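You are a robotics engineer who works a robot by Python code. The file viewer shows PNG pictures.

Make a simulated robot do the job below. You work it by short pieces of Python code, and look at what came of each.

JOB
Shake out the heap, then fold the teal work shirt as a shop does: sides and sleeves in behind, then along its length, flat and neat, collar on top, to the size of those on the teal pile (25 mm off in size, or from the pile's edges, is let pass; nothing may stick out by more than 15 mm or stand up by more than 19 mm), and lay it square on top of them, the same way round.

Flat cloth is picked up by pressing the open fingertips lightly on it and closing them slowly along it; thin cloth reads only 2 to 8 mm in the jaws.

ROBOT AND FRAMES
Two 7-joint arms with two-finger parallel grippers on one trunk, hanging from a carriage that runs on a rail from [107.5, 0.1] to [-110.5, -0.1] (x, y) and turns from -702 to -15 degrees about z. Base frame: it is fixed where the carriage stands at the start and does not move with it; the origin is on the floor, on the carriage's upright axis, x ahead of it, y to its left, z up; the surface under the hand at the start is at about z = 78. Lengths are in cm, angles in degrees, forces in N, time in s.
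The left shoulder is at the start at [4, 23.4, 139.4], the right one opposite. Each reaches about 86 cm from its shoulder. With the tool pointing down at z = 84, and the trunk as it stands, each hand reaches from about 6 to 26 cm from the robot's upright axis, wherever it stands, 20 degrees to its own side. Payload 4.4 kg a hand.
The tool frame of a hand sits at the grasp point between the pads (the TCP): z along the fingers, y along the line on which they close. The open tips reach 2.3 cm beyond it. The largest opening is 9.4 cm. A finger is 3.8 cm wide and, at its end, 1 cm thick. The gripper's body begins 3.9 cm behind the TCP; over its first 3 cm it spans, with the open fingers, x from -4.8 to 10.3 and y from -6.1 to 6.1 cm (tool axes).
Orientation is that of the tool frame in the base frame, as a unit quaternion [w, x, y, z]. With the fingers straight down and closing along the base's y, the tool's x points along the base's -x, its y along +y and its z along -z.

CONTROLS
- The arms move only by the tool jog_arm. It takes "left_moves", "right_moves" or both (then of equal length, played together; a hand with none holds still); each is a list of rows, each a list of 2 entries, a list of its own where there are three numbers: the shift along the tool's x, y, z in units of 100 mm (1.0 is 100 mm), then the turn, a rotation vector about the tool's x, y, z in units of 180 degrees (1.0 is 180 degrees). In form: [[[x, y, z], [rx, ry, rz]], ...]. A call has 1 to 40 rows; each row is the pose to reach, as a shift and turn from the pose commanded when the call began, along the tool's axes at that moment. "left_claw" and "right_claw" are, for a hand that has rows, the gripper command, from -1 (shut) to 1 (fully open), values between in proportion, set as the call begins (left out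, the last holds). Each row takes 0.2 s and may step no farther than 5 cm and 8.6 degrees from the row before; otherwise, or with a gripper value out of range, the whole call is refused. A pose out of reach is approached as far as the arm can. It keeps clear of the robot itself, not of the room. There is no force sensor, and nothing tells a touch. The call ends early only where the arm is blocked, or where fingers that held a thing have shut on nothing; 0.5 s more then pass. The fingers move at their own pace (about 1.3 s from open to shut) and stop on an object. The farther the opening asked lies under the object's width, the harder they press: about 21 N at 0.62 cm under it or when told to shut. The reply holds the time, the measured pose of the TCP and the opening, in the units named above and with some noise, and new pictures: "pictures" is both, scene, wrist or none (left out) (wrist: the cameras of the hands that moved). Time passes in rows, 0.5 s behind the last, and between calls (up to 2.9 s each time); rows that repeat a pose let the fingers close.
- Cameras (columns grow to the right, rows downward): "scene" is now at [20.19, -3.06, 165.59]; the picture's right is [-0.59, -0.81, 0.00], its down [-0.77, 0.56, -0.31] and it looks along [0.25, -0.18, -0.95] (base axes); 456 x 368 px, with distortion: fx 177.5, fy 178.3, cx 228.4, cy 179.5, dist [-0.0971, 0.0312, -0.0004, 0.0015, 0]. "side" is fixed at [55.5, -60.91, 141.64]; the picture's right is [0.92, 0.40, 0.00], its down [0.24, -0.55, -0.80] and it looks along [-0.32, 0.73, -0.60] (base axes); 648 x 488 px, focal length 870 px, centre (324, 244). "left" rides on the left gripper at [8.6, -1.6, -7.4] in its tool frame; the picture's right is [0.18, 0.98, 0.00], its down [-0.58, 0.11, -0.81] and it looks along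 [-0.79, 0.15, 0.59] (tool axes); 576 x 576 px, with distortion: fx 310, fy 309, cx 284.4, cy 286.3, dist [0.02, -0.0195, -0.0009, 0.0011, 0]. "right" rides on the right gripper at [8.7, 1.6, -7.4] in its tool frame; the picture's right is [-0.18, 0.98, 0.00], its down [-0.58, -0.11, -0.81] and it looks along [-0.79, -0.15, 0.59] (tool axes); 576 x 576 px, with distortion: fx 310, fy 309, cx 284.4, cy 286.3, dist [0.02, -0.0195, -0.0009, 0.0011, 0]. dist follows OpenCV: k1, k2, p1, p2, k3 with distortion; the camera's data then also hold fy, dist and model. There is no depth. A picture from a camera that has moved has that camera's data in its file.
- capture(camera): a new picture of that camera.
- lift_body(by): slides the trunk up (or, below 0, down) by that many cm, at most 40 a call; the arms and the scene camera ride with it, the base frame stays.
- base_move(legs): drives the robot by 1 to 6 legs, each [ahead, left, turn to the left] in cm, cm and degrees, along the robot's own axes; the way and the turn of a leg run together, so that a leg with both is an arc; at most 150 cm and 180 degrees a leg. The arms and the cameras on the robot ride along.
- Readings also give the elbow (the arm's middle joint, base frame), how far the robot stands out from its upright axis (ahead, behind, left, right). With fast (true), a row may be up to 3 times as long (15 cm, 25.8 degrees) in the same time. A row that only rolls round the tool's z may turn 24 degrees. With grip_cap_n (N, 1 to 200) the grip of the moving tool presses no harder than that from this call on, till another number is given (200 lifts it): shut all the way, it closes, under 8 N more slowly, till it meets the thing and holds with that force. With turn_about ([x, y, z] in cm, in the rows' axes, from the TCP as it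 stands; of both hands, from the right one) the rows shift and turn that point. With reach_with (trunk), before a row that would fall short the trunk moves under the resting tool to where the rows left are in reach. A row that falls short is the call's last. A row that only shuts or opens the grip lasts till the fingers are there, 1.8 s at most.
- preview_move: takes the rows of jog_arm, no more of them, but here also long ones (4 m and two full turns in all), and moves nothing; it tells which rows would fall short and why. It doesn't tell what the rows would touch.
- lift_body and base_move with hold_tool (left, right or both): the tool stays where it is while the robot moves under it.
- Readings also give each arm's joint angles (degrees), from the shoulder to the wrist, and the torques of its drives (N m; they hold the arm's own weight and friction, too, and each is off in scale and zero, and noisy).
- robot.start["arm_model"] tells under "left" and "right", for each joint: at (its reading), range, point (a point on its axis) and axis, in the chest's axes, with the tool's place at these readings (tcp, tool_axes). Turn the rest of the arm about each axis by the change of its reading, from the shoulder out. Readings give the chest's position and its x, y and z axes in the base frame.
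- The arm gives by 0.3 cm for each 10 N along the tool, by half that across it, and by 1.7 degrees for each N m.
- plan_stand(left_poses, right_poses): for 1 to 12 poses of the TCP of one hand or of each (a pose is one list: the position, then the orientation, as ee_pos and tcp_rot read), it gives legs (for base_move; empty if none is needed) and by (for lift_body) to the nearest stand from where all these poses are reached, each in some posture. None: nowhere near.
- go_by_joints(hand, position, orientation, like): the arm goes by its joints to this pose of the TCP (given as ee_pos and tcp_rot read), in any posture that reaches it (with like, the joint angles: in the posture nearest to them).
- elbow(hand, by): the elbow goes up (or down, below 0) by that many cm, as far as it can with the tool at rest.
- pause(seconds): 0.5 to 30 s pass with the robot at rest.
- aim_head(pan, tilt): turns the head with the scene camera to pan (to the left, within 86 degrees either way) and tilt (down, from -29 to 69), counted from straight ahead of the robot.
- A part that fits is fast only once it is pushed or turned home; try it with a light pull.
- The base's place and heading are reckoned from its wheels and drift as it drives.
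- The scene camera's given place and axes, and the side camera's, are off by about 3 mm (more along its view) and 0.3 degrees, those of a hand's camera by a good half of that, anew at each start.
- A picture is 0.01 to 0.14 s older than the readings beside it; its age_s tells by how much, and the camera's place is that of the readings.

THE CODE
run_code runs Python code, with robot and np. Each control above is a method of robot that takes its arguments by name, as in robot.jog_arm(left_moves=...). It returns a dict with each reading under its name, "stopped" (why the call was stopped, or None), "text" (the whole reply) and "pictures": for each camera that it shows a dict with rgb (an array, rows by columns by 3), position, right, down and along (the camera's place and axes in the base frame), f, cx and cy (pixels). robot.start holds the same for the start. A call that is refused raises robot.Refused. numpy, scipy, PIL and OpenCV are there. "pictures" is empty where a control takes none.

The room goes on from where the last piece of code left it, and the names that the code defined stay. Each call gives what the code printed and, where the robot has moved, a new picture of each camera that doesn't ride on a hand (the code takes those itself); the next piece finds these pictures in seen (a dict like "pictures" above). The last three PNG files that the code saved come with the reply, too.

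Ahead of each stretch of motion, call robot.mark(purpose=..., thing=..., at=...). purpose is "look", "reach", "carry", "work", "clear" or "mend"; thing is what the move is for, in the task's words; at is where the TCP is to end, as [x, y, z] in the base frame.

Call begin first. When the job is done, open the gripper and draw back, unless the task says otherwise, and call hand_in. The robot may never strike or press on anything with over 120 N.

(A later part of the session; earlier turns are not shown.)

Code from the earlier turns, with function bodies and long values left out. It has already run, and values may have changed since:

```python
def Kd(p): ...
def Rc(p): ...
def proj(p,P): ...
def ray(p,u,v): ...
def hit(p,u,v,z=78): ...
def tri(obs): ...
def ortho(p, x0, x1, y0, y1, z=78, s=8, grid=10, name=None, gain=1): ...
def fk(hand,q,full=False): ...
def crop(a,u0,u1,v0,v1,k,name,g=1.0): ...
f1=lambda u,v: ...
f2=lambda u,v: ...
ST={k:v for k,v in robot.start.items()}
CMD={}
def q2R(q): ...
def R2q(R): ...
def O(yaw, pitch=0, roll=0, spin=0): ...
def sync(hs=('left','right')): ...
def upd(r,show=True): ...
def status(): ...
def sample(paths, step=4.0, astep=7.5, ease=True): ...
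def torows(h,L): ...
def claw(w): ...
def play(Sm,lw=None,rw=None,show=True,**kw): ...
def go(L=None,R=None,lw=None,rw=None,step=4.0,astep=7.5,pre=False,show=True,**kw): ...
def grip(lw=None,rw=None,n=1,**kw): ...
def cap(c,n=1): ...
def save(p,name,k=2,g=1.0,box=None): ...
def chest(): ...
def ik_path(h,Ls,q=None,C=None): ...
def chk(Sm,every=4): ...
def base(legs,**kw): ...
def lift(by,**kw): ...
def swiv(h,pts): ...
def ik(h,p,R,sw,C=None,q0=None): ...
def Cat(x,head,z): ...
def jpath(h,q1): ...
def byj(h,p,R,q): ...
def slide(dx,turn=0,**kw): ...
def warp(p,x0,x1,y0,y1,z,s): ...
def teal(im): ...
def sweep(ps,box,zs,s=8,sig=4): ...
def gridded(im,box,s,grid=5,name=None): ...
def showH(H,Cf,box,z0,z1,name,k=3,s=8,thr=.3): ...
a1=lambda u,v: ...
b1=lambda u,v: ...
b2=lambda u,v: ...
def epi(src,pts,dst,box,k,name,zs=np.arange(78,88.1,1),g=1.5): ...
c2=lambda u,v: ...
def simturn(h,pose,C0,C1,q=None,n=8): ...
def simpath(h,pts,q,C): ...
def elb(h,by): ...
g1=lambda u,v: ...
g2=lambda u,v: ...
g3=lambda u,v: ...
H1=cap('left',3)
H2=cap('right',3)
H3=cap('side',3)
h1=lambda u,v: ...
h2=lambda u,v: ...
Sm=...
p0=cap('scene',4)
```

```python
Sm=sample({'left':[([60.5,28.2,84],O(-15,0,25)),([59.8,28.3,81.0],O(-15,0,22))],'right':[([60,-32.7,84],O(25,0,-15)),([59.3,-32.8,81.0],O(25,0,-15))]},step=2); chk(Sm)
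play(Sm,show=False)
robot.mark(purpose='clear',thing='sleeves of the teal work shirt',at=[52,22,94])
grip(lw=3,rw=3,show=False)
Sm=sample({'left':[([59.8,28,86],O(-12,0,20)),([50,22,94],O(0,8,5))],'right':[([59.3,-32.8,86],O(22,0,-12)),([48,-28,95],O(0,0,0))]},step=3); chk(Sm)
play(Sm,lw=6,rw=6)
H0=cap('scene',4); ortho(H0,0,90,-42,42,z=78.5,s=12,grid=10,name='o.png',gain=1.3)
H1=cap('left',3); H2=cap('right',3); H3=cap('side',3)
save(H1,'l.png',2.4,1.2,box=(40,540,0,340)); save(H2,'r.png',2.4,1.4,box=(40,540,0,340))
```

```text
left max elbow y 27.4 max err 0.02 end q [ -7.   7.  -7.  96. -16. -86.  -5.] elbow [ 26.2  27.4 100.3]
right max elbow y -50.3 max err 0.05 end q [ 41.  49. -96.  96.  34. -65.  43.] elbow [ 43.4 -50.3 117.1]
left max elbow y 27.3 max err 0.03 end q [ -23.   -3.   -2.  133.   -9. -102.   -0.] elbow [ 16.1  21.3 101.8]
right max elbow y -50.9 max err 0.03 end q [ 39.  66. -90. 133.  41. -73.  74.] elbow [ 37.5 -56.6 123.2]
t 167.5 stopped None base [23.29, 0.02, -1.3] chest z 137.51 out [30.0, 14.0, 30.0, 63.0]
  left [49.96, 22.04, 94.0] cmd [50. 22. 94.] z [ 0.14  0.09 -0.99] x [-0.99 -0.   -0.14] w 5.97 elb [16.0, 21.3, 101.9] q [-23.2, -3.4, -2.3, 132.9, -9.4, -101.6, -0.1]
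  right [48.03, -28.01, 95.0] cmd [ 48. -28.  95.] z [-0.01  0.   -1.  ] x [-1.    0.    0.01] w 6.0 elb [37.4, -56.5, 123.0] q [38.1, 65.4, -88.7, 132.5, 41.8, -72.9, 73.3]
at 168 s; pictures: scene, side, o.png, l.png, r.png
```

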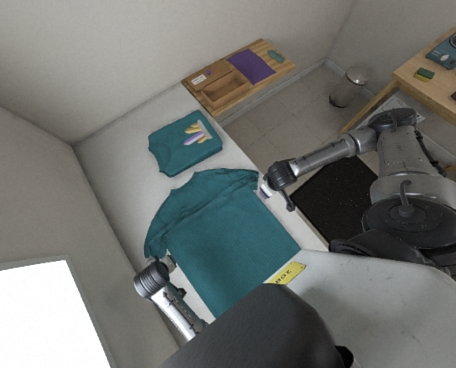

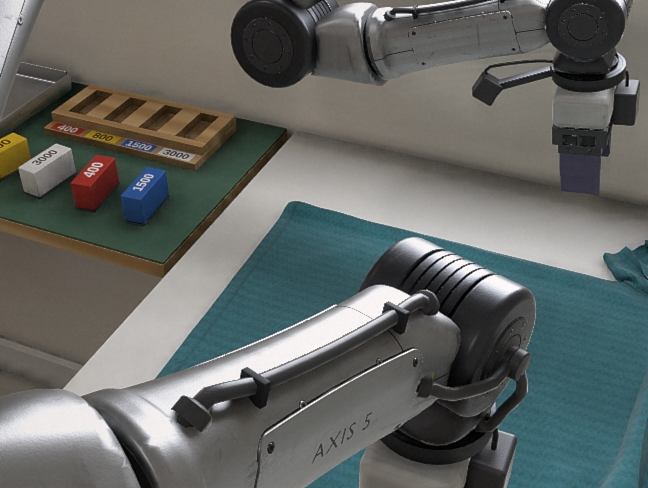

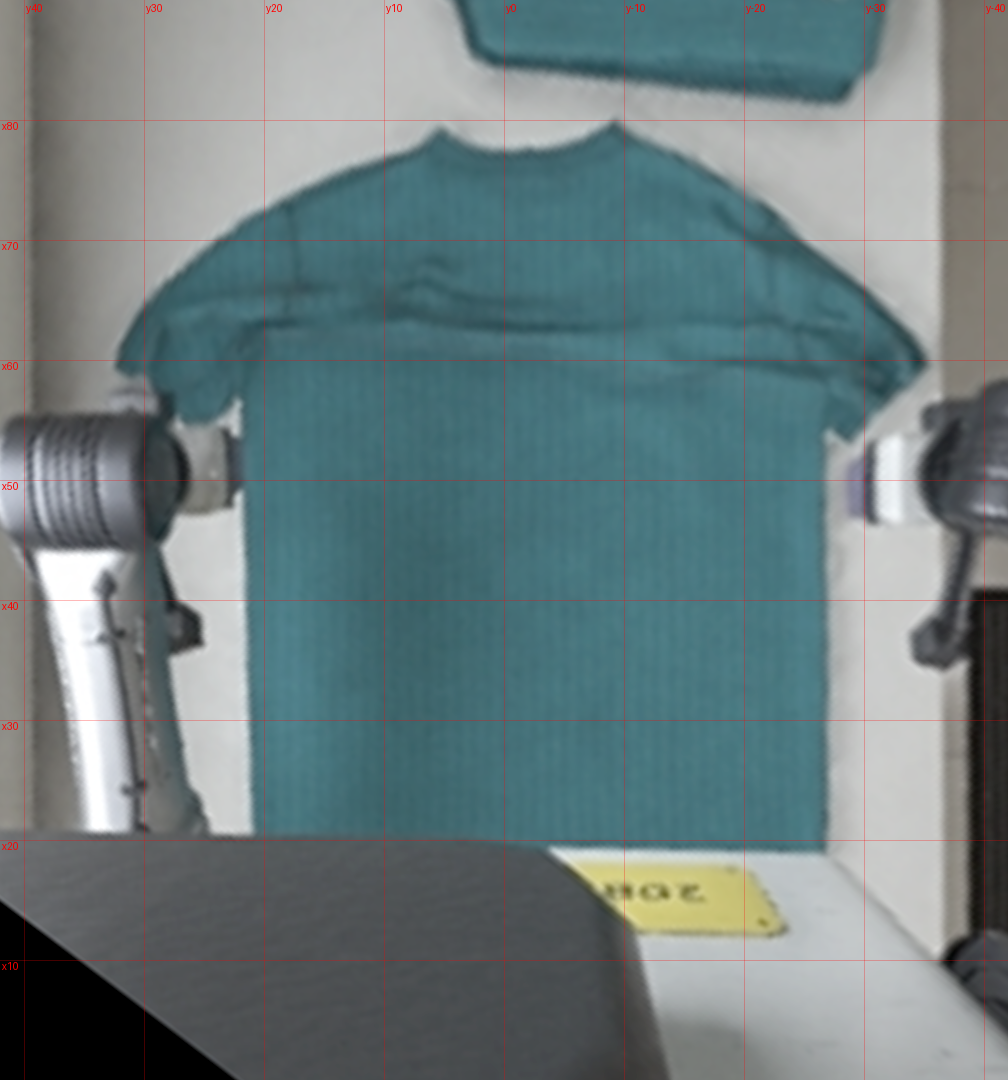

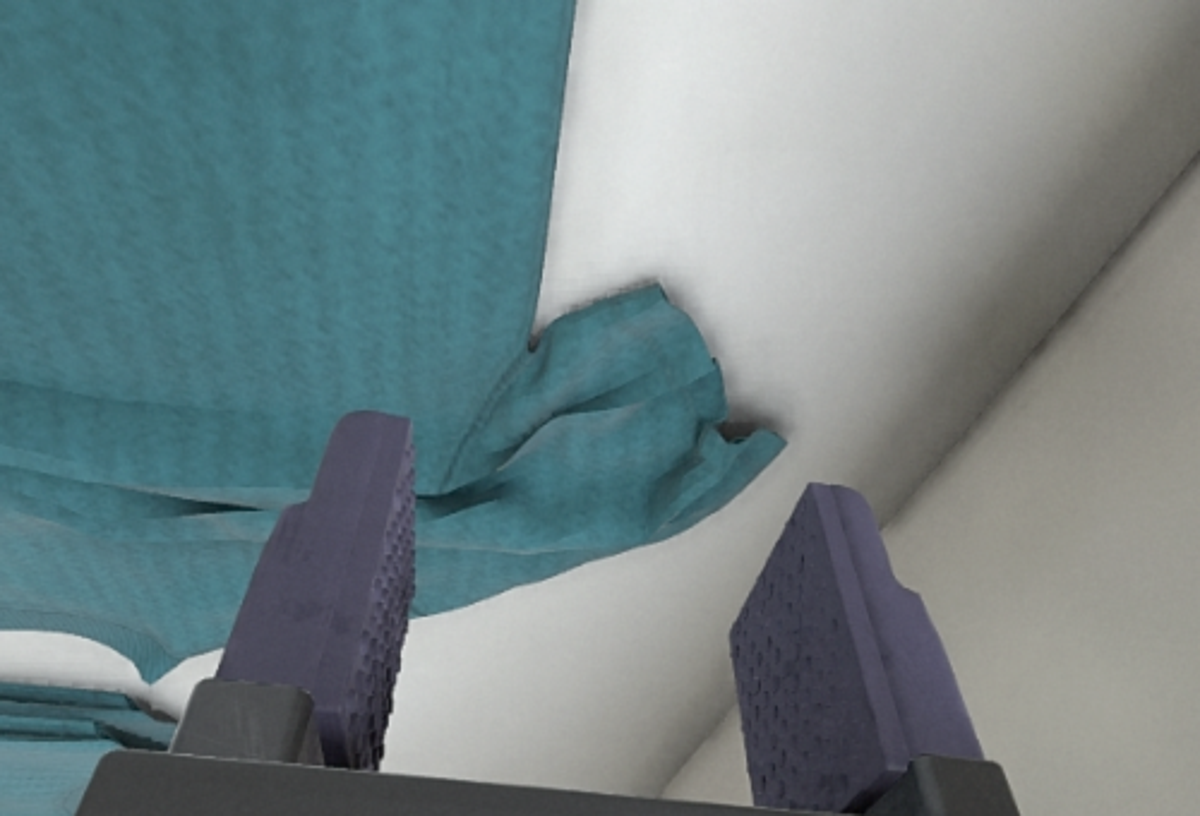

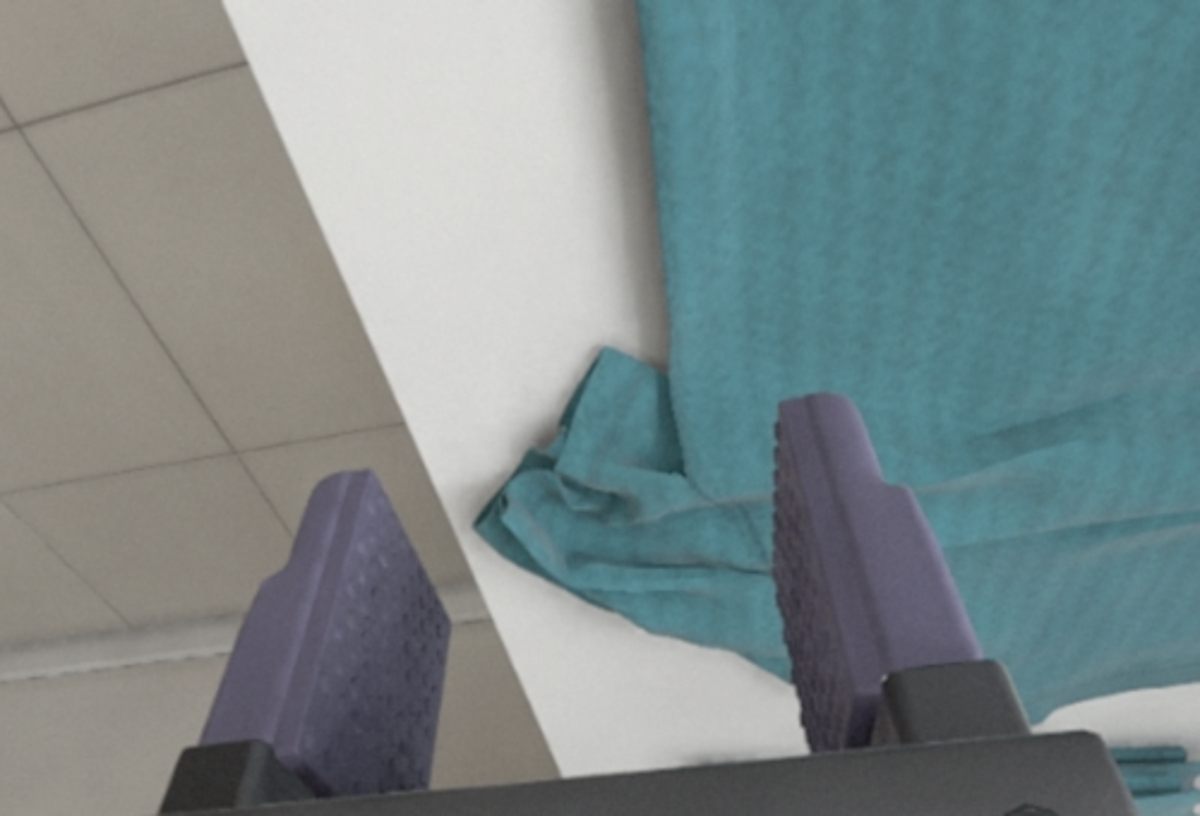

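```python
print(hit(H3,292,202,78.5))
robot.mark(purpose='reach',thing='hem corners of the teal work shirt',at=[14,19,88])
Sm=go(L=[([32,20,89],O(0,-10)),([13,19,87],O(0,0))],R=[([32,-26,90],O(0,-5)),([13,-25,87],O(0,0))],pre=True); chk(Sm)
for h in Sm: print([x[0].round(0) for x in ik_path(h,Sm[h])][::2])
```

```text
[15.01034639 22.37165742 78.5       ]
11 rows: every row is in reach
left max elbow y 42.2 max err 0.04 end q [-66.  32. -36. 126. -25. -60.  57.] elbow [ -0.6  42.2 121.8]
right max elbow y -53.7 max err 0.00 end q [  -5.   58. -110.  127.  -23.  -73.  107.] elbow [ 22.9 -53.7 115.4]
[array([ -26.,   -4.,   -3.,  133.,   -9., -102.,   -0.]), array([ -36.,   -4.,   -3.,  134.,   -8., -100.,    0.]), array([-45.,  -5.,  -3., 134.,  -6., -97.,   1.]), array([-59.,  -4.,  -5., 134.,  -6., -82.,   2.]), array([-66.,  20., -23., 130., -12., -66.,  34.]), array([-66.,  32., -36., 126., -25., -60.,  57.])]
[array([ 36.,  65., -90., 133.,  39., -73.,  75.]), array([ 29.,  65., -94., 136.,  30., -72.,  80.]), array([ 22.,  64., -98., 136.,  20., -72.,  86.]), array([  12.,   63., -103.,  136.,    4.,  -72.,   93.]), array([   2.,   60., -107.,  132.,  -12.,  -72.,  101.]), array([  -5.,   58., -110.,  127.,  -23.,  -73.,  107.])]
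at 168 s; pictures: scene, side
```

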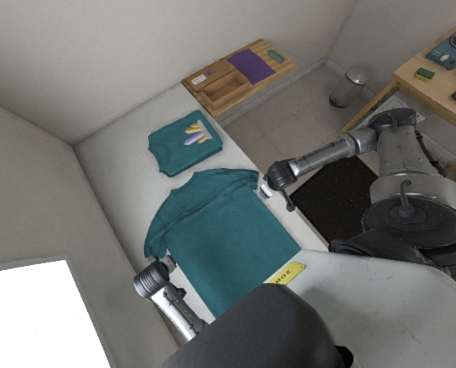

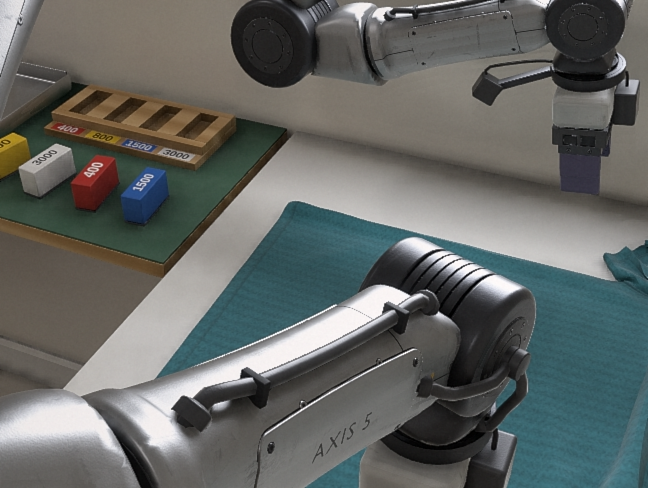

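```python
slide(-36)
I0=cap('scene',4); ortho(I0,0,90,-42,42,z=78.5,s=12,grid=10,name='o.png',gain=1.3)
I1=cap('left',2); I2=cap('right',2)
ortho(I1,6,30,8,32,z=78.4,s=25,grid=2,name='o1.png'); ortho(I2,6,30,-36,-12,z=78.4,s=25,grid=2,name='o2.png',gain=1.2)
```

```text
t 170.3 stopped None base [-12.7, -0.2, -1.3] chest z 137.51 out [30.0, 14.0, 30.0, 63.0]
  left [14.08, 22.05, 94.03] cmd [14.1 22.  94. ] z [ 0.14  0.09 -0.99] x [-0.99 -0.   -0.14] w 5.97 elb [-19.9, 21.3, 101.9] q [-23.1, -3.4, -2.3, 132.8, -9.4, -101.7, -0.2]
  right [12.08, -27.98, 94.95] cmd [ 12.1 -28.   95. ] z [-0.01  0.   -1.  ] x [-1.    0.    0.01] w 6.0 elb [1.5, -56.5, 123.0] q [38.1, 65.3, -88.8, 132.5, 41.7, -72.9, 73.3]
at 170 s; pictures: scene, side, o.png, o1.png, o2.png
```

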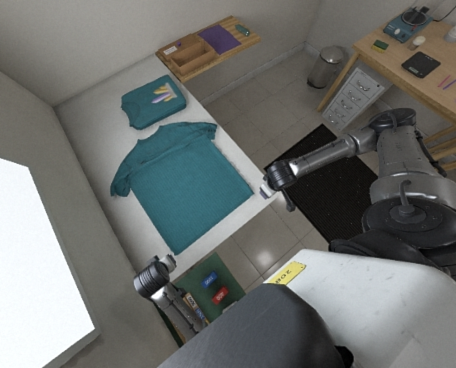

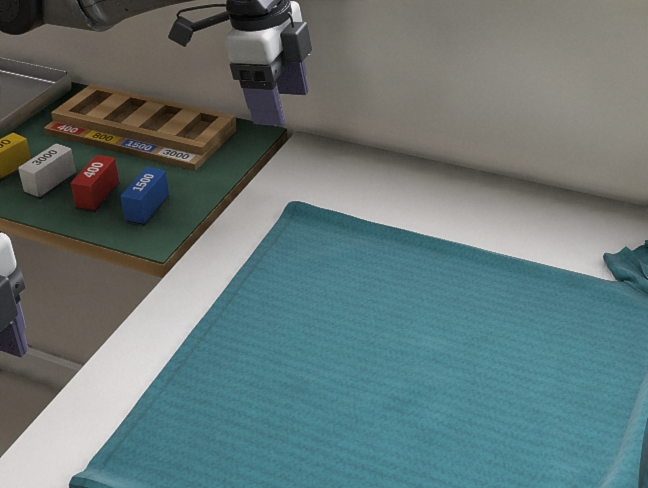

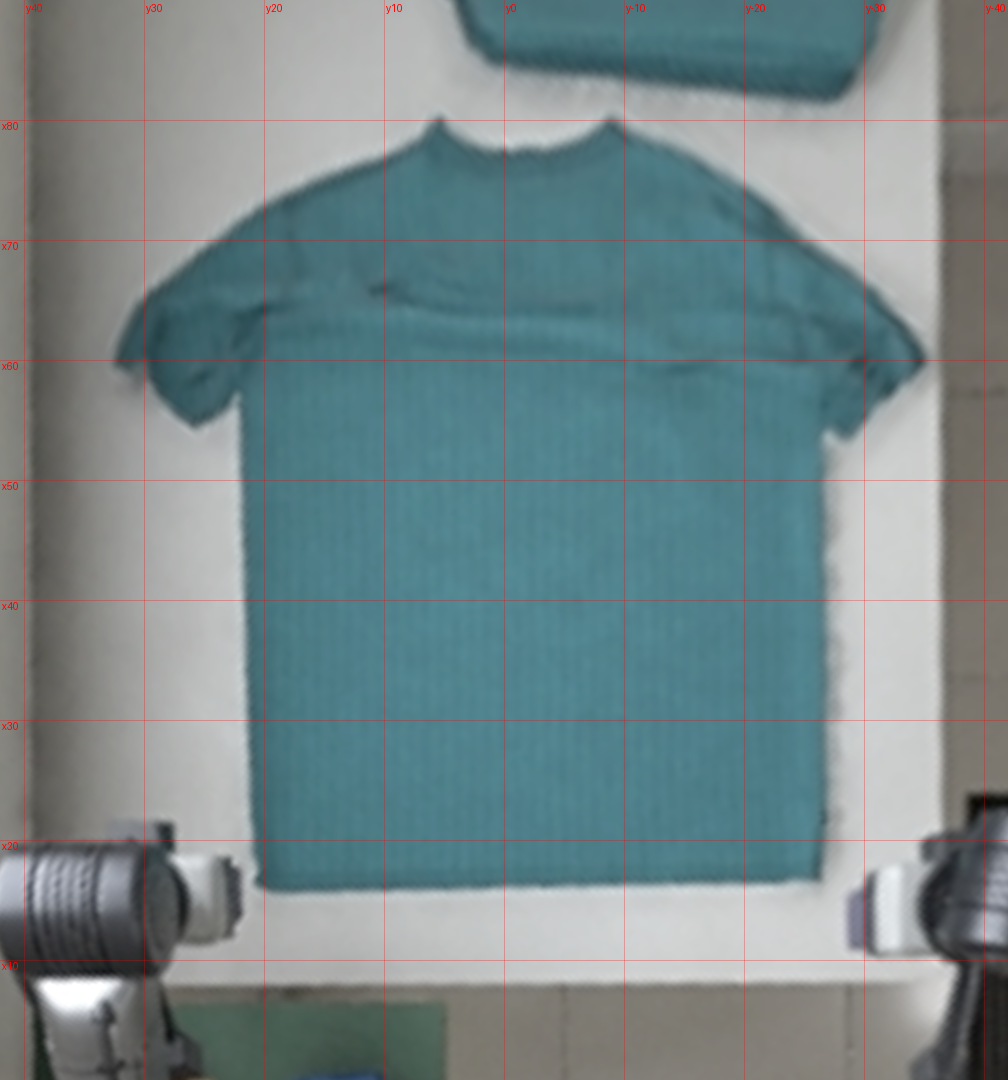

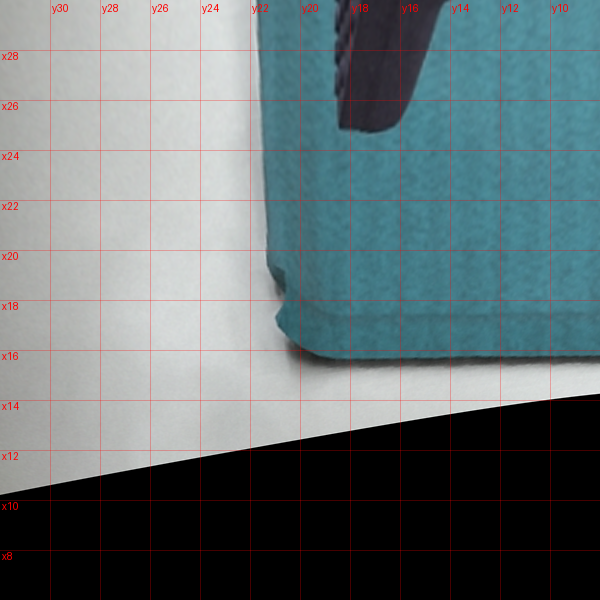

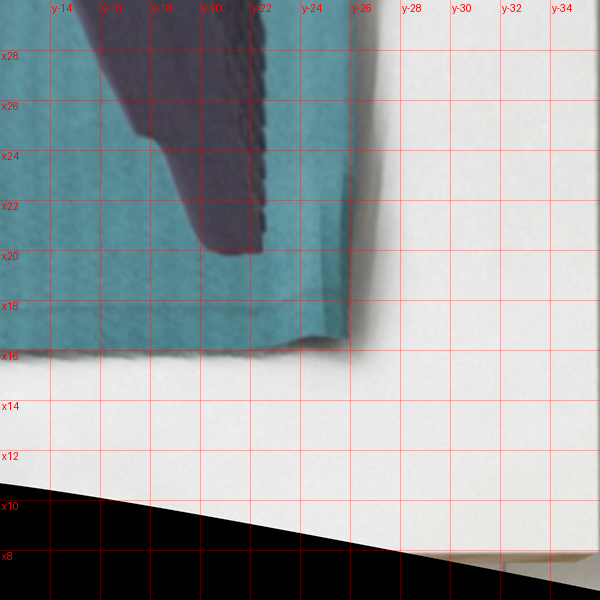

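```python
robot.mark(purpose='reach',thing='hem corners of the teal work shirt',at=[17.6,19.7,80.4])
Sm=sample({'left':[([17.5,19.7,85],O(0,0)),([17.6,19.7,80.4],O(0,0))],'right':[([17.7,-24.7,85],O(0,0)),([17.9,-24.7,80.4],O(0,0))]},step=2.5); chk(Sm)
play(Sm,lw=4.6,rw=4.6,show=False)
robot.mark(purpose='work',thing='teal work shirt: draw the pleat out by the hem',at=[12.2,20,81])
grip(lw=0,rw=0)
go(L=[([16.8,19.7,81.3],None),([12.4,20.2,81.0],None)],R=[([17.1,-24.3,81.3],None),([12.4,-23.9,81.0],None)],step=1.5)
I0=cap('scene',4); ortho(I0,0,90,-42,42,z=78.5,s=12,grid=10,name='o.png',gain=1.3)
```

```text
left max elbow y 21.1 max err 0.05 end q [-15.  -5.  -0. 103.  -5. -88.   1.] elbow [-14.9  20.3 100.7]
right max elbow y -49.2 max err 0.03 end q [ 34.  47. -91. 102.  39. -61.  68.] elbow [  5.7 -49.2 114.5]
t 173.6 stopped None base [-12.73, -0.2, -1.3] chest z 137.51 out [36.0, 9.0, 30.0, 56.0]
  left [17.64, 19.63, 80.55] cmd [17.6 19.7 80.4] z [ 0.   -0.01 -1.  ] x [-1. -0.  0.] w 0.34 elb [-14.9, 20.3, 100.7] q [-15.1, -4.7, -0.4, 103.7, -4.3, -88.6, 0.8]
  right [17.9, -24.54, 80.56] cmd [ 17.9 -24.7  80.4] z [ 0.  0. -1.] x [-1. -0. -0.] w 0.34 elb [5.61, -49.2, 114.4] q [33.8, 47.1, -90.4, 102.3, 38.8, -61.3, 67.7]
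t 175.3 stopped None base [-12.73, -0.2, -1.3] chest z 137.51 out [30.0, 14.0, 30.0, 57.0]
  left [12.39, 20.17, 81.04] cmd [12.4 20.2 81. ] z [-0. -0. -1.] x [-1. -0.  0.] w 0.3 elb [-20.0, 20.7, 101.9] q [-23.1, -4.4, -0.6, 110.4, -4.1, -87.3, 0.5]
  right [12.4, -23.88, 81.08] cmd [ 12.4 -23.9  81. ] z [ 0. -0. -1.] x [-1. -0. -0.] w 0.34 elb [3.0, -50.3, 114.1] q [28.9, 49.5, -91.0, 109.6, 31.6, -63.7, 73.9]
at 176 s; pictures: scene, side, o.png
```

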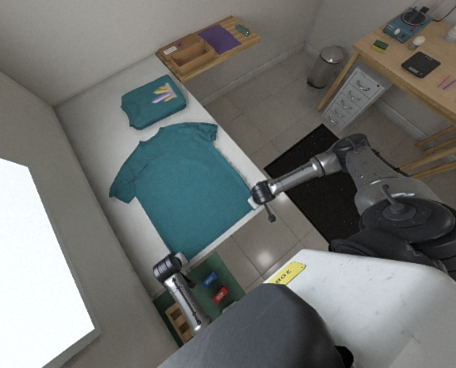

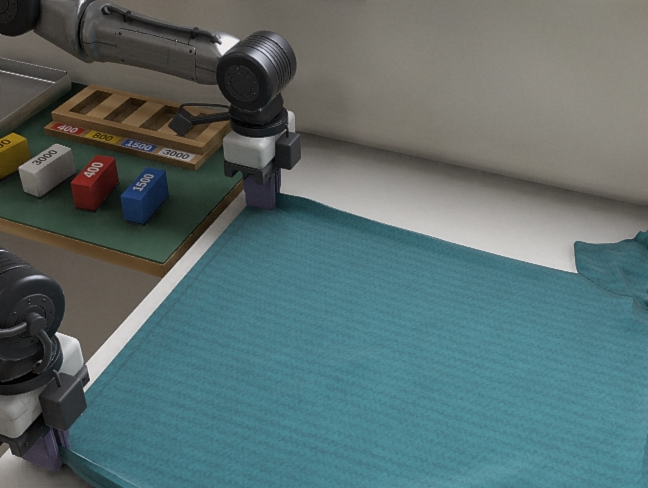

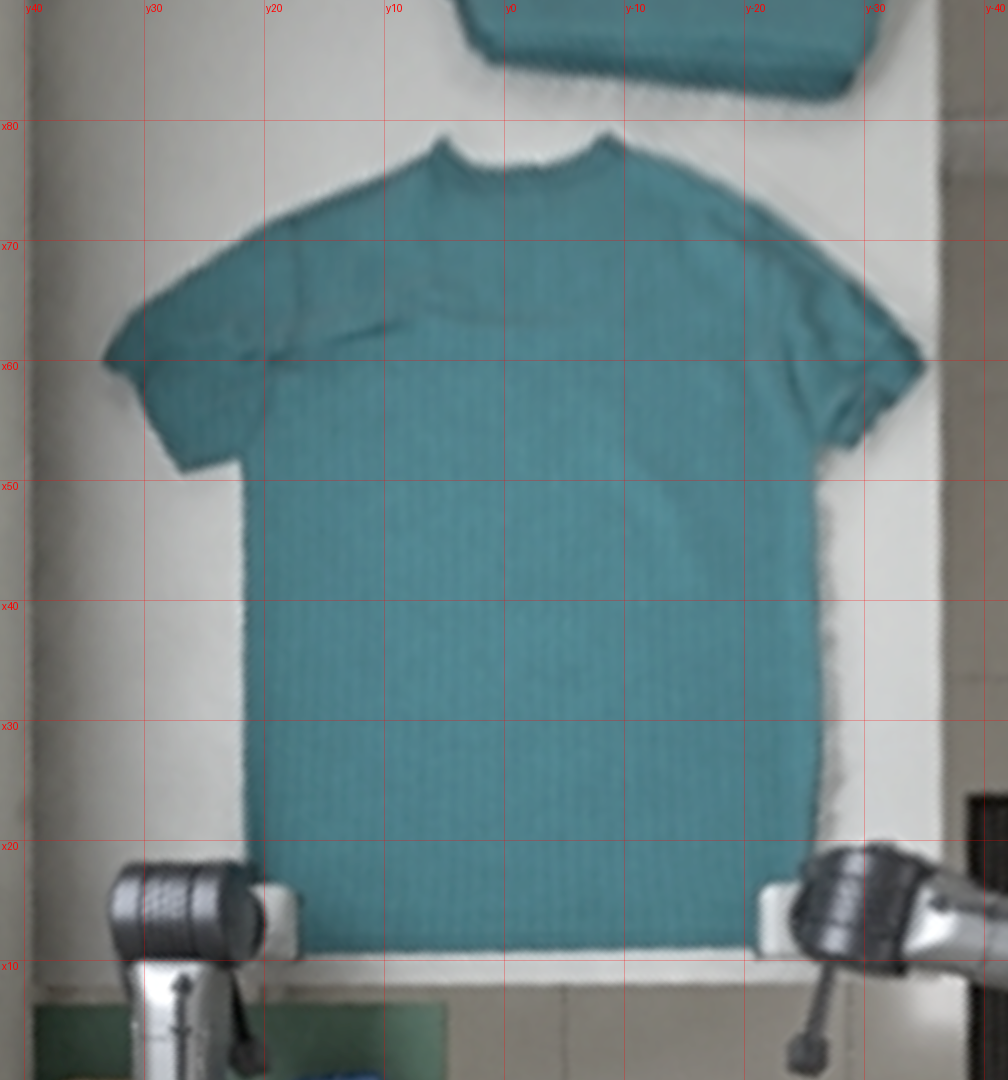

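```python
def arc(x,y0,yf,z0=80.5,z1=81.3,k=0.85,n=6,dx=0,extra=0.6):
    # grip at y0 folded about yf
    r=y0-yf; y1=yf-r+np.sign(r)*extra; c=(y0+y1)/2; rr=(y0-y1)/2
    return [np.array([x+dx*i/n,c+rr*np.cos(np.pi*i/n),z0+(z1-z0)*i/n+k*abs(rr)*np.sin(np.pi*i/n)]) for i in range(1,n+1)]
C=(36,-90,137.5)
for h,yaw,pts in [('left',180,[[60,-33,80.5]]+arc(60,-33,-16)+[[60,10,92],[60,31,88],[60,31,80.5]]+arc(60,31,12)),('right',0,[[12.4,-24,80.5]]+arc(12.4,-24,-16)+[[12.4,0,90],[12.4,20,88],[12.4,20,80.5]]+arc(12.4,20,12))]:
    o=ik(h,pts[0],O(yaw),60,Cat(*C),q0=[30,45,-80,100,40,-70,0]); print(h,[np.round(x,0) for x in o])
    old=CMD[h]; CMD[h]=(np.array(pts[0],float),O(yaw)); Ls=sample({h:[(p,None) for p in pts[1:]]})[h]; CMD[h]=old
    for (p,_),x in list(zip(Ls,ik_path(h,Ls,o[0],Cat(*C))))[::3]: print('   ',p.round(0),x[0].round(0),x[1].round(0),round(x[2],1))
```

```text
left [array([  8.,  39., -50., 100.,  31., -76., -44.]), array([ 81., -10., 107.]), np.float64(0.0), np.float64(60.0)]
    [ 60. -33.  82.] [  8.  40. -49. 104.  32. -78. -43.] [ 82. -10. 108.] 0.0
    [ 60. -26.  92.] [  2.  49. -46. 128.  33. -89. -33.] [ 86.  -7. 111.] 0.0
    [ 60. -15.  95.] [-12.  57. -50. 143.  22. -88. -23.] [ 89.  -1. 115.] 0.0
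    [60. -4. 91.] [-28.  58. -58. 140.   0. -77. -16.] [ 90.   5. 117.] 0.0
    [60.  1. 82.] [-31.  52. -61. 122.  -8. -64. -14.] [ 87.   8. 115.] 0.0
    [60.  8. 91.] [-45.  58. -64. 136. -23. -71.  -7.] [ 90.  11. 121.] 0.0
    [60. 20. 91.] [-56.  55. -69. 124. -42. -66.   6.] [ 88.  15. 123.] 0.0
    [60. 31. 88.] [-60.  46. -72. 103. -55. -59.  19.] [ 84.  20. 122.] 0.0
    [60. 30. 85.] [-57.  45. -71. 101. -53. -56.  18.] [ 84.  19. 121.] 0.0
    [60. 23. 94.] [-61.  55. -70. 125. -48. -67.   8.] [ 89.  16. 125.] 0.0
    [60. 11. 97.] [-53.  61. -65. 142. -32. -75.  -4.] [ 91.  12. 124.] 0.0
    [60. -0. 93.] [-36.  59. -58. 143.  -8. -78. -14.] [ 90.   7. 119.] 0.0
    [60. -6. 83.] [-24.  52. -56. 125.   4. -69. -22.] [ 87.   5. 114.] 0.0
right [array([ -5.,  42., -48., 110.,  23., -75., -39.]), array([-11.,  -4., 108.]), np.float64(0.0), np.float64(60.0)]
    [ 12. -24.  82.] [ -5.  43. -47. 114.  24. -77. -38.] [-11.  -3. 108.] 0.0
    [ 12. -14.  87.] [-18.  50. -48. 130.  15. -80. -29.] [-15.   2. 112.] 0.0
    [12. -7. 83.] [-27.  50. -52. 125.   4. -70. -25.] [-14.   6. 113.] 0.0
    [12.  2. 90.] [-41.  55. -55. 137. -10. -73. -16.] [-17.  10. 119.] 0.0
    [12. 13. 89.] [-54.  54. -60. 128. -30. -65.  -6.] [-16.  15. 122.] 0.0
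    [12. 20. 83.] [-54.  47. -61. 111. -38. -55.   1.] [-13.  17. 120.] 0.0
    [12. 15. 87.] [-53.  51. -60. 123. -31. -62.  -4.] [-15.  15. 121.] 0.0
    [12.  5. 83.] [-40.  51. -57. 123. -14. -63. -15.] [-15.  11. 117.] 0.0
at 176 s; pictures: none, as the robot has not moved
```

```python
robot.mark(purpose='clear',thing='hem of the teal work shirt',at=[13,21,92])
grip(lw=3,rw=3,show=False)
go(L=[([12.4,20.5,84],None),([13,20.5,88],None)],R=[([12.4,-24.2,84],None),([13,-24,88],None)],step=2.5,show=False)
robot.mark(purpose='reach',thing='right sleeve and hem corner of the teal work shirt',at=[60,-33,88])
lift(5.5)
J0=cap('scene',6); J3=cap('side',3)
slide(36-ST['robot x, y, heading'][0],turn=-90-ST['robot x, y, heading'][2])
K0=cap('scene',6); ortho(K0,0,120,-42,22,z=78.5,s=10,grid=10,name='o.png',gain=1.3)
ortho(J0,0,90,-42,42,z=78.5,s=12,grid=10,name='o0.png',gain=1.3)
o=ik('left',[66,-30,90],O(180),60,q0=[8,39,-50,100,31,-76,-44]); print([np.round(x,0) for x in o]); qL=o[0]; jpath('left',qL)
```

```text
t 183.2 stopped None base [-12.73, -0.2, -1.3] chest z 143.01 out [31.0, 13.0, 30.0, 59.0]
  left [12.91, 20.51, 93.45] cmd [12.9 20.5 93.4] z [-0. -0. -1.] x [-1. -0.  0.] w 3.0 elb [-19.7, 20.5, 107.4] q [-22.7, -4.6, -0.7, 122.2, -4.4, -99.6, -0.3]
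  right [12.91, -24.01, 93.49] cmd [ 12.9 -24.   93.5] z [ 0. -0. -1.] x [-1. -0. -0.] w 3.04 elb [3.6, -52.5, 122.8] q [33.8, 54.3, -90.3, 121.3, 35.6, -70.9, 75.5]
t 189.8 stopped None base [36.2, -0.06, -91.7] chest z 143.02 out [31.0, 13.0, 30.0, 59.0]
  left [56.81, -25.53, 93.47] cmd [ 56.8 -25.5  93.5] z [-0.  0. -1.] x [-0.  1.  0.] w 3.0 elb [56.9, 7.1, 107.4] q [-22.7, -4.6, -0.8, 122.2, -4.5, -99.6, -0.3]
  right [12.32, -25.58, 93.53] cmd [ 12.3 -25.6  93.5] z [-0. -0. -1.] x [-0.  1. -0.] w 3.04 elb [-16.1, -16.3, 122.8] q [33.9, 54.4, -90.3, 121.3, 35.7, -70.9, 75.4]
[array([ -6.,  45., -33., 110.,  33., -79., -50.]), array([ 85.,  -5., 115.]), np.float64(0.0), np.float64(60.0)]
  tcp [ 56.8 -25.5  93.5] elbow [ 56.9   7.1 107.4]
  tcp [ 56.8 -28.4  93.2] elbow [ 62.9   4.9 106.8]
  tcp [ 57.4 -30.1  92.6] elbow [ 68.9   2.4 107.3]
  tcp [ 58.9 -30.8  91.7] elbow [ 74.6  -0.2 108.8]
  tcp [ 61.7 -30.7  90.7] elbow [ 80.   -2.6 111.5]
  tcp [ 66. -30.  90.] elbow [ 84.8  -4.8 115.1]
at 190 s; pictures: scene, side, o.png, o0.png
```

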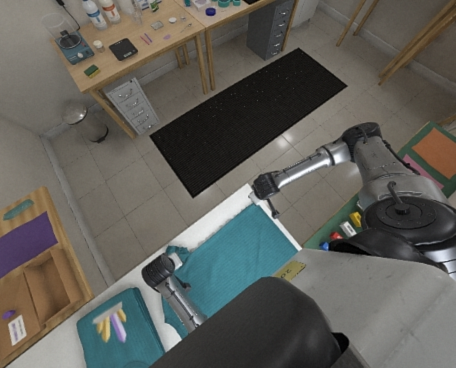

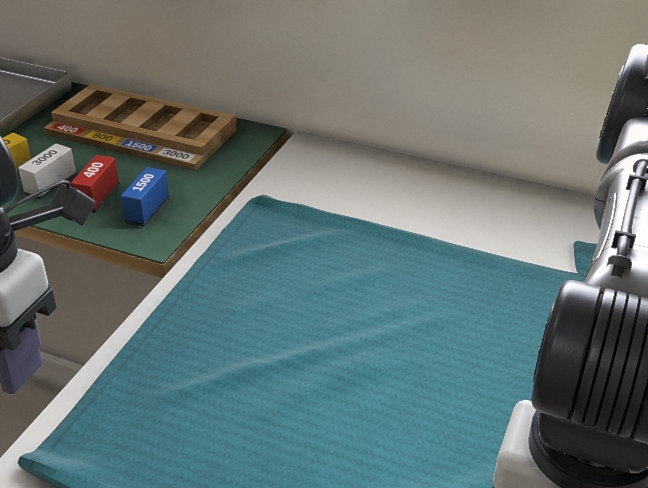

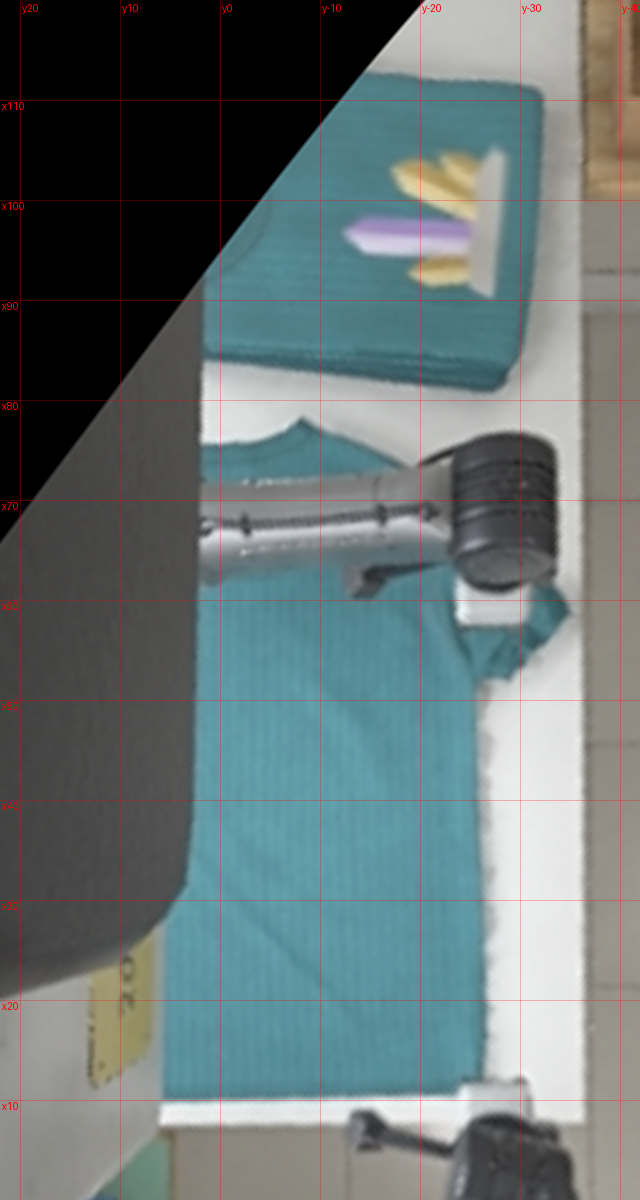

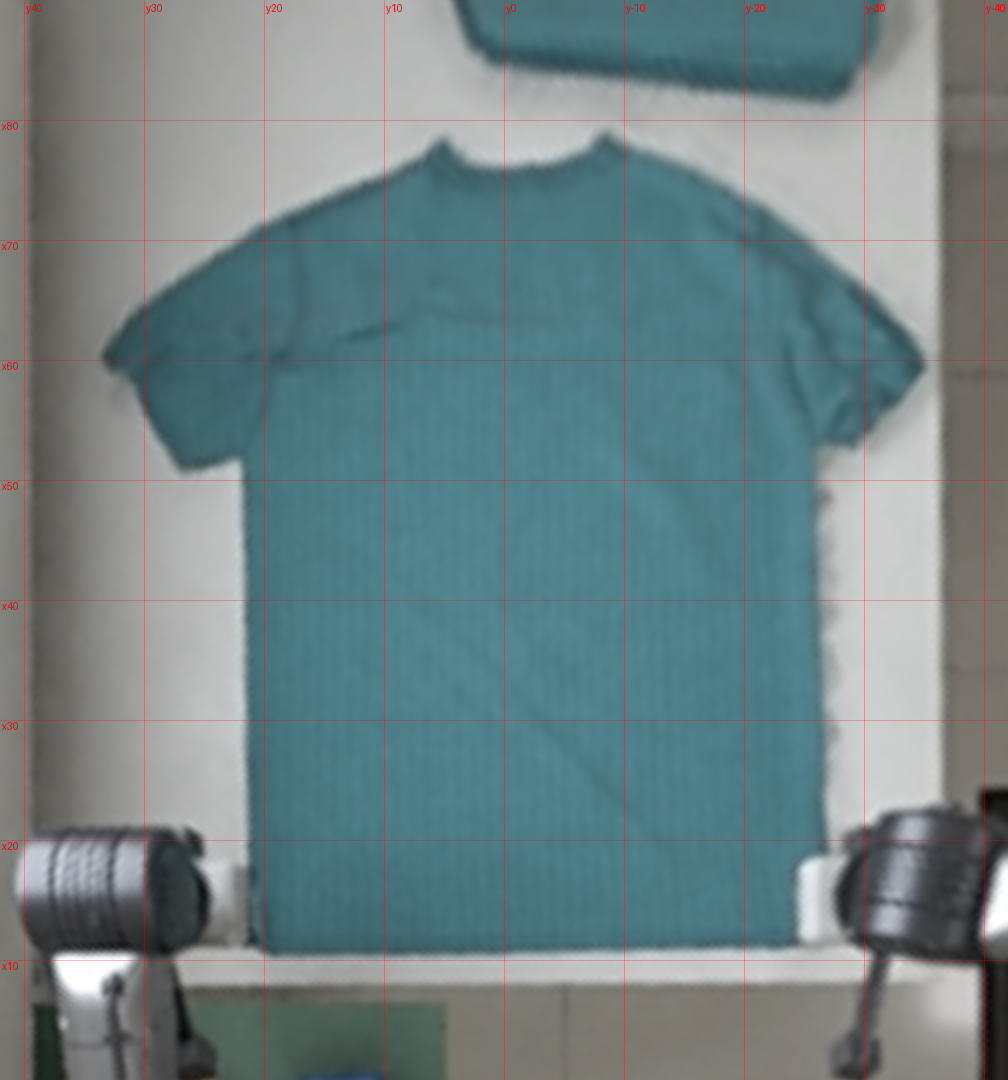

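```python
byj('left',[66,-30,90],O(180),qL)
go(R=[([10,-24.5,87],O(0))],rw=4.6)
K1=cap('left',3); K2=cap('right',2)
save(K1,'l.png',2.4,1.2,box=(40,540,0,340))
ortho(K1,44,74,-40,-14,z=78.8,s=28,grid=2,name='o1.png'); ortho(K2,6,30,-36,-12,z=78.5,s=25,grid=2,name='o2.png',gain=1.2)
```

```text
t 192.3 stopped None base [36.2, -0.06, -91.6] chest z 143.02 out [35.0, 9.0, 57.0, 59.0]
  left [66.03, -29.98, 89.99] cmd [ 66. -30.  90.] z [-0. -0. -1.] x [ 1.  0. -0.] w 3.0 elb [85.1, -5.0, 115.3] q [-5.6, 45.3, -34.0, 110.5, 33.0, -78.3, -49.6]
  right [12.35, -25.6, 93.53] cmd [ 12.3 -25.6  93.5] z [-0. -0. -1.] x [-0.  1. -0.] w 3.04 elb [-16.1, -16.3, 122.8] q [33.9, 54.4, -90.3, 121.3, 35.7, -71.0, 75.4]
t 195.4 stopped None base [36.2, -0.06, -91.6] chest z 142.99 out [35.0, 9.0, 57.0, 58.0]
  left [66.03, -29.98, 89.98] cmd [ 66. -30.  90.] z [-0. -0. -1.] x [ 1.  0. -0.] w 3.0 elb [85.1, -5.0, 115.3] q [-5.6, 45.3, -33.9, 110.5, 32.9, -78.3, -49.5]
  right [9.97, -24.56, 87.03] cmd [ 10.  -24.5  87. ] z [ 0. -0. -1.] x [-1.  0. -0.] w 4.64 elb [-14.8, -20.9, 124.3] q [47.1, 50.6, -115.2, 110.8, 32.6, -54.2, -4.2]
at 195 s; pictures: scene, side, l.png, o1.png, o2.png
```

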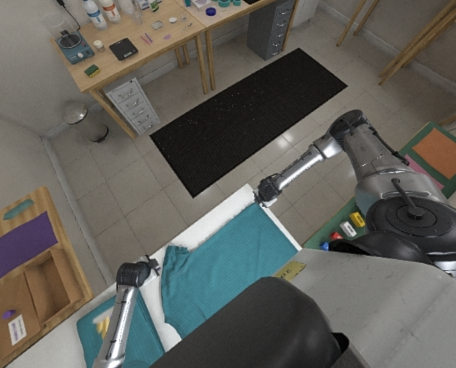

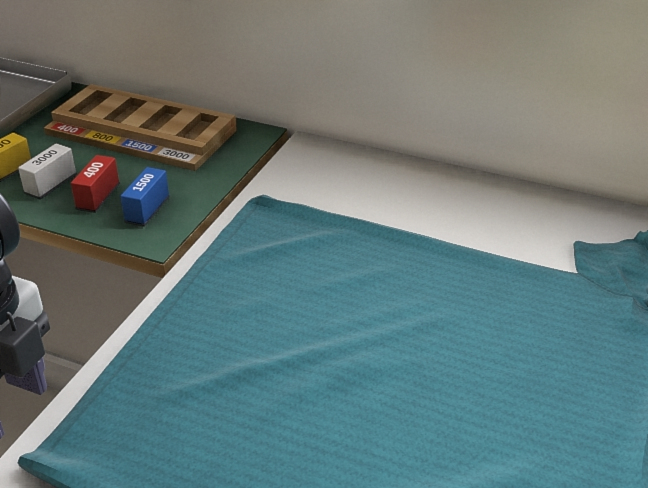

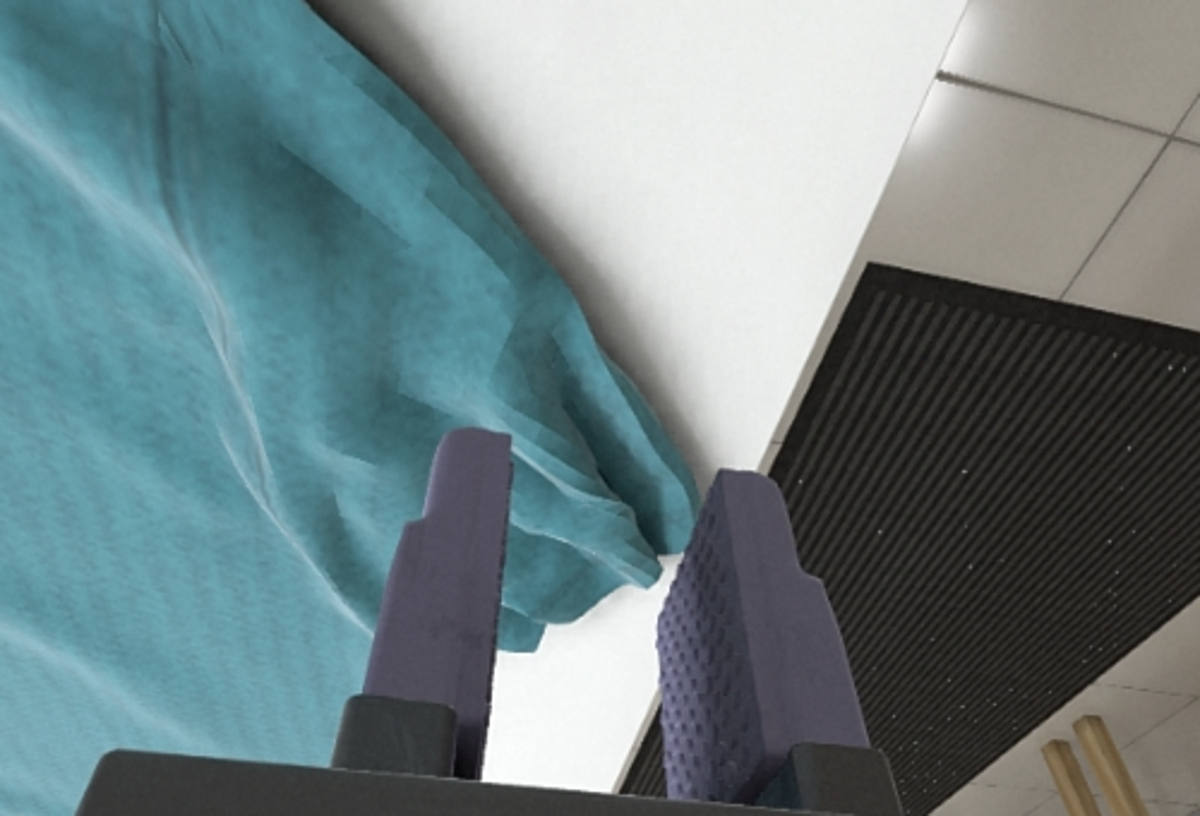

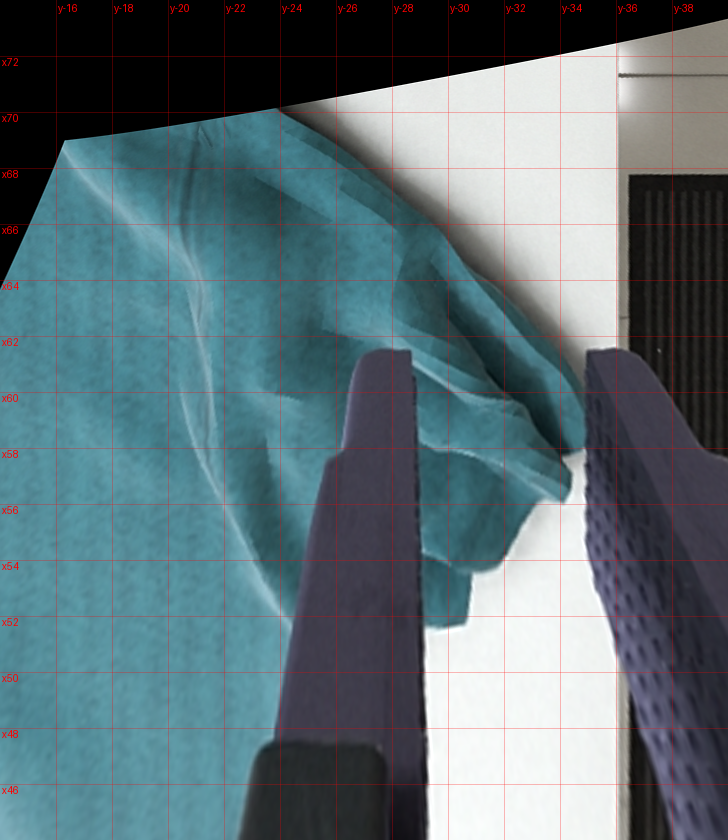

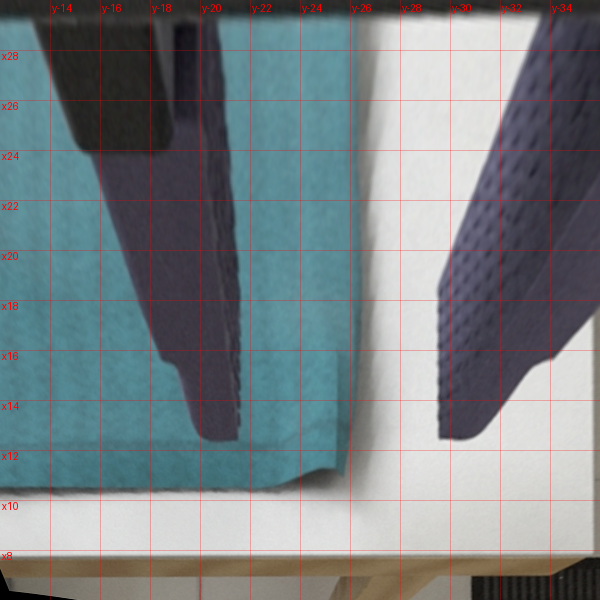

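```python
robot.mark(purpose='reach',thing='right sleeve and hem corner of the teal work shirt',at=[60.5,-32.8,80.4])
Sm=sample({'left':[([60.7,-32.8,85],O(220)),([60.5,-32.8,80.45],None)],'right':[([12.3,-24.6,84],O(0)),([12.4,-24.6,80.45],None)]},step=2.5); chk(Sm)
play(Sm,lw=4,rw=4,show=False)
save(cap('left'),'l0.png',2,1.2,box=(40,540,0,340))
def closemove(dL=None,dR=None):
    Sm={}
    for h,d in(('left',dL),('right',dR)):
        if d is not None: Sm[h]=[(CMD[h][0]+np.array(d)*f,CMD[h][1]) for f in(.25,.65,1,1)]
    return play(Sm,lw=0 if dL is not None else None,rw=0 if dR is not None else None)
robot.mark(purpose='work',thing='right side and sleeve of the teal work shirt: fold in',at=[60.8,0.2,81.5])
closemove([0,0,0],[0,1.4,0])
aL=arc(60.5,-32.8,-16.1,z1=81.6,k=.8,dx=.4); aR=arc(12.4,-23.0,-16.1,z1=81.4,k=.8,dx=-.3); print(np.round(aL,1),np.round(aR,1))
yw=[212,198,180,165,150,142]
Sm=sample({'left':[(p,O(y)) for p,y in zip(aL[:3],yw)],'right':[(p,None) for p in aR[:3]]},step=2.5); chk(Sm)
play(Sm)
p0=cap('scene',3); save(p0,'s.png',5,1.3,box=(100,330,160,368))
save(cap('left'),'l.png',2,1.2,box=(40,540,0,340))
```

```text
left max elbow y -5.0 max err 0.03 end q [ -4.  25. -29.  89.  21. -74. -22.] elbow [ 74.1  -5.4 108.3]
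right max elbow y -21.1 max err 0.05 end q [  42.   42. -115.   98.   31.  -49.   -3.] elbow [-10.5 -21.7 119.9]
t 198.7 stopped None base [36.2, -0.06, -91.6] chest z 142.99 out [38.0, 9.0, 46.0, 55.0]
  left [60.52, -32.79, 80.59] cmd [ 60.5 -32.8  80.4] z [-0.  0. -1.] x [ 0.77  0.64 -0.  ] w 0.46 elb [74.4, -5.5, 108.4] q [-3.4, 25.6, -29.8, 89.6, 21.2, -74.2, -21.1]
  right [12.47, -23.26, 80.56] cmd [ 12.4 -23.2  80.4] z [ 0.  0. -1.] x [-1. -0. -0.] w 0.34 elb [-10.9, -20.8, 119.6] q [39.9, 42.6, -113.8, 99.1, 29.4, -50.3, -2.4]
[[ 60.6 -30.6  87.2]
 [ 60.6 -24.6  92.2]
 [ 60.7 -16.4  94.2]
 [ 60.8  -8.2  92.6]
 [ 60.8  -2.2  88. ]
 [ 60.9  -0.   81.6]] [[ 12.4 -22.1  83.3]
 [ 12.3 -19.7  85.4]
 [ 12.2 -16.4  86.2]
 [ 12.2 -13.1  85.7]
 [ 12.2 -10.7  83.9]
 [ 12.1  -9.8  81.4]]
left max elbow y 2.3 max err 0.03 end q [-22.  48. -39. 132.  18. -82. -34.] elbow [ 86.5   2.3 117.6]
right max elbow y -17.7 max err 0.02 end q [  37.   50. -115.  116.   20.  -60.    5.] elbow [-14.4 -17.7 121.3]
t 201.6 stopped None base [36.2, -0.05, -91.6] chest z 142.97 out [27.0, 11.0, 58.0, 58.0]
  left [60.68, -16.44, 94.22] cmd [ 60.7 -16.4  94.2] z [ 0.  0. -1.] x [ 1. -0.  0.] w 0.46 elb [86.5, 2.2, 117.6] q [-21.3, 48.4, -38.9, 131.6, 18.5, -82.9, -34.3]
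  right [12.31, -16.43, 86.23] cmd [ 12.2 -16.4  86.2] z [ 0.  0. -1.] x [-1.  0. -0.] w 0.34 elb [-14.4, -17.8, 121.3] q [37.7, 49.9, -115.4, 116.0, 19.8, -59.7, 5.2]
at 202 s; pictures: scene, side, l0.png, s.png, l.png
```

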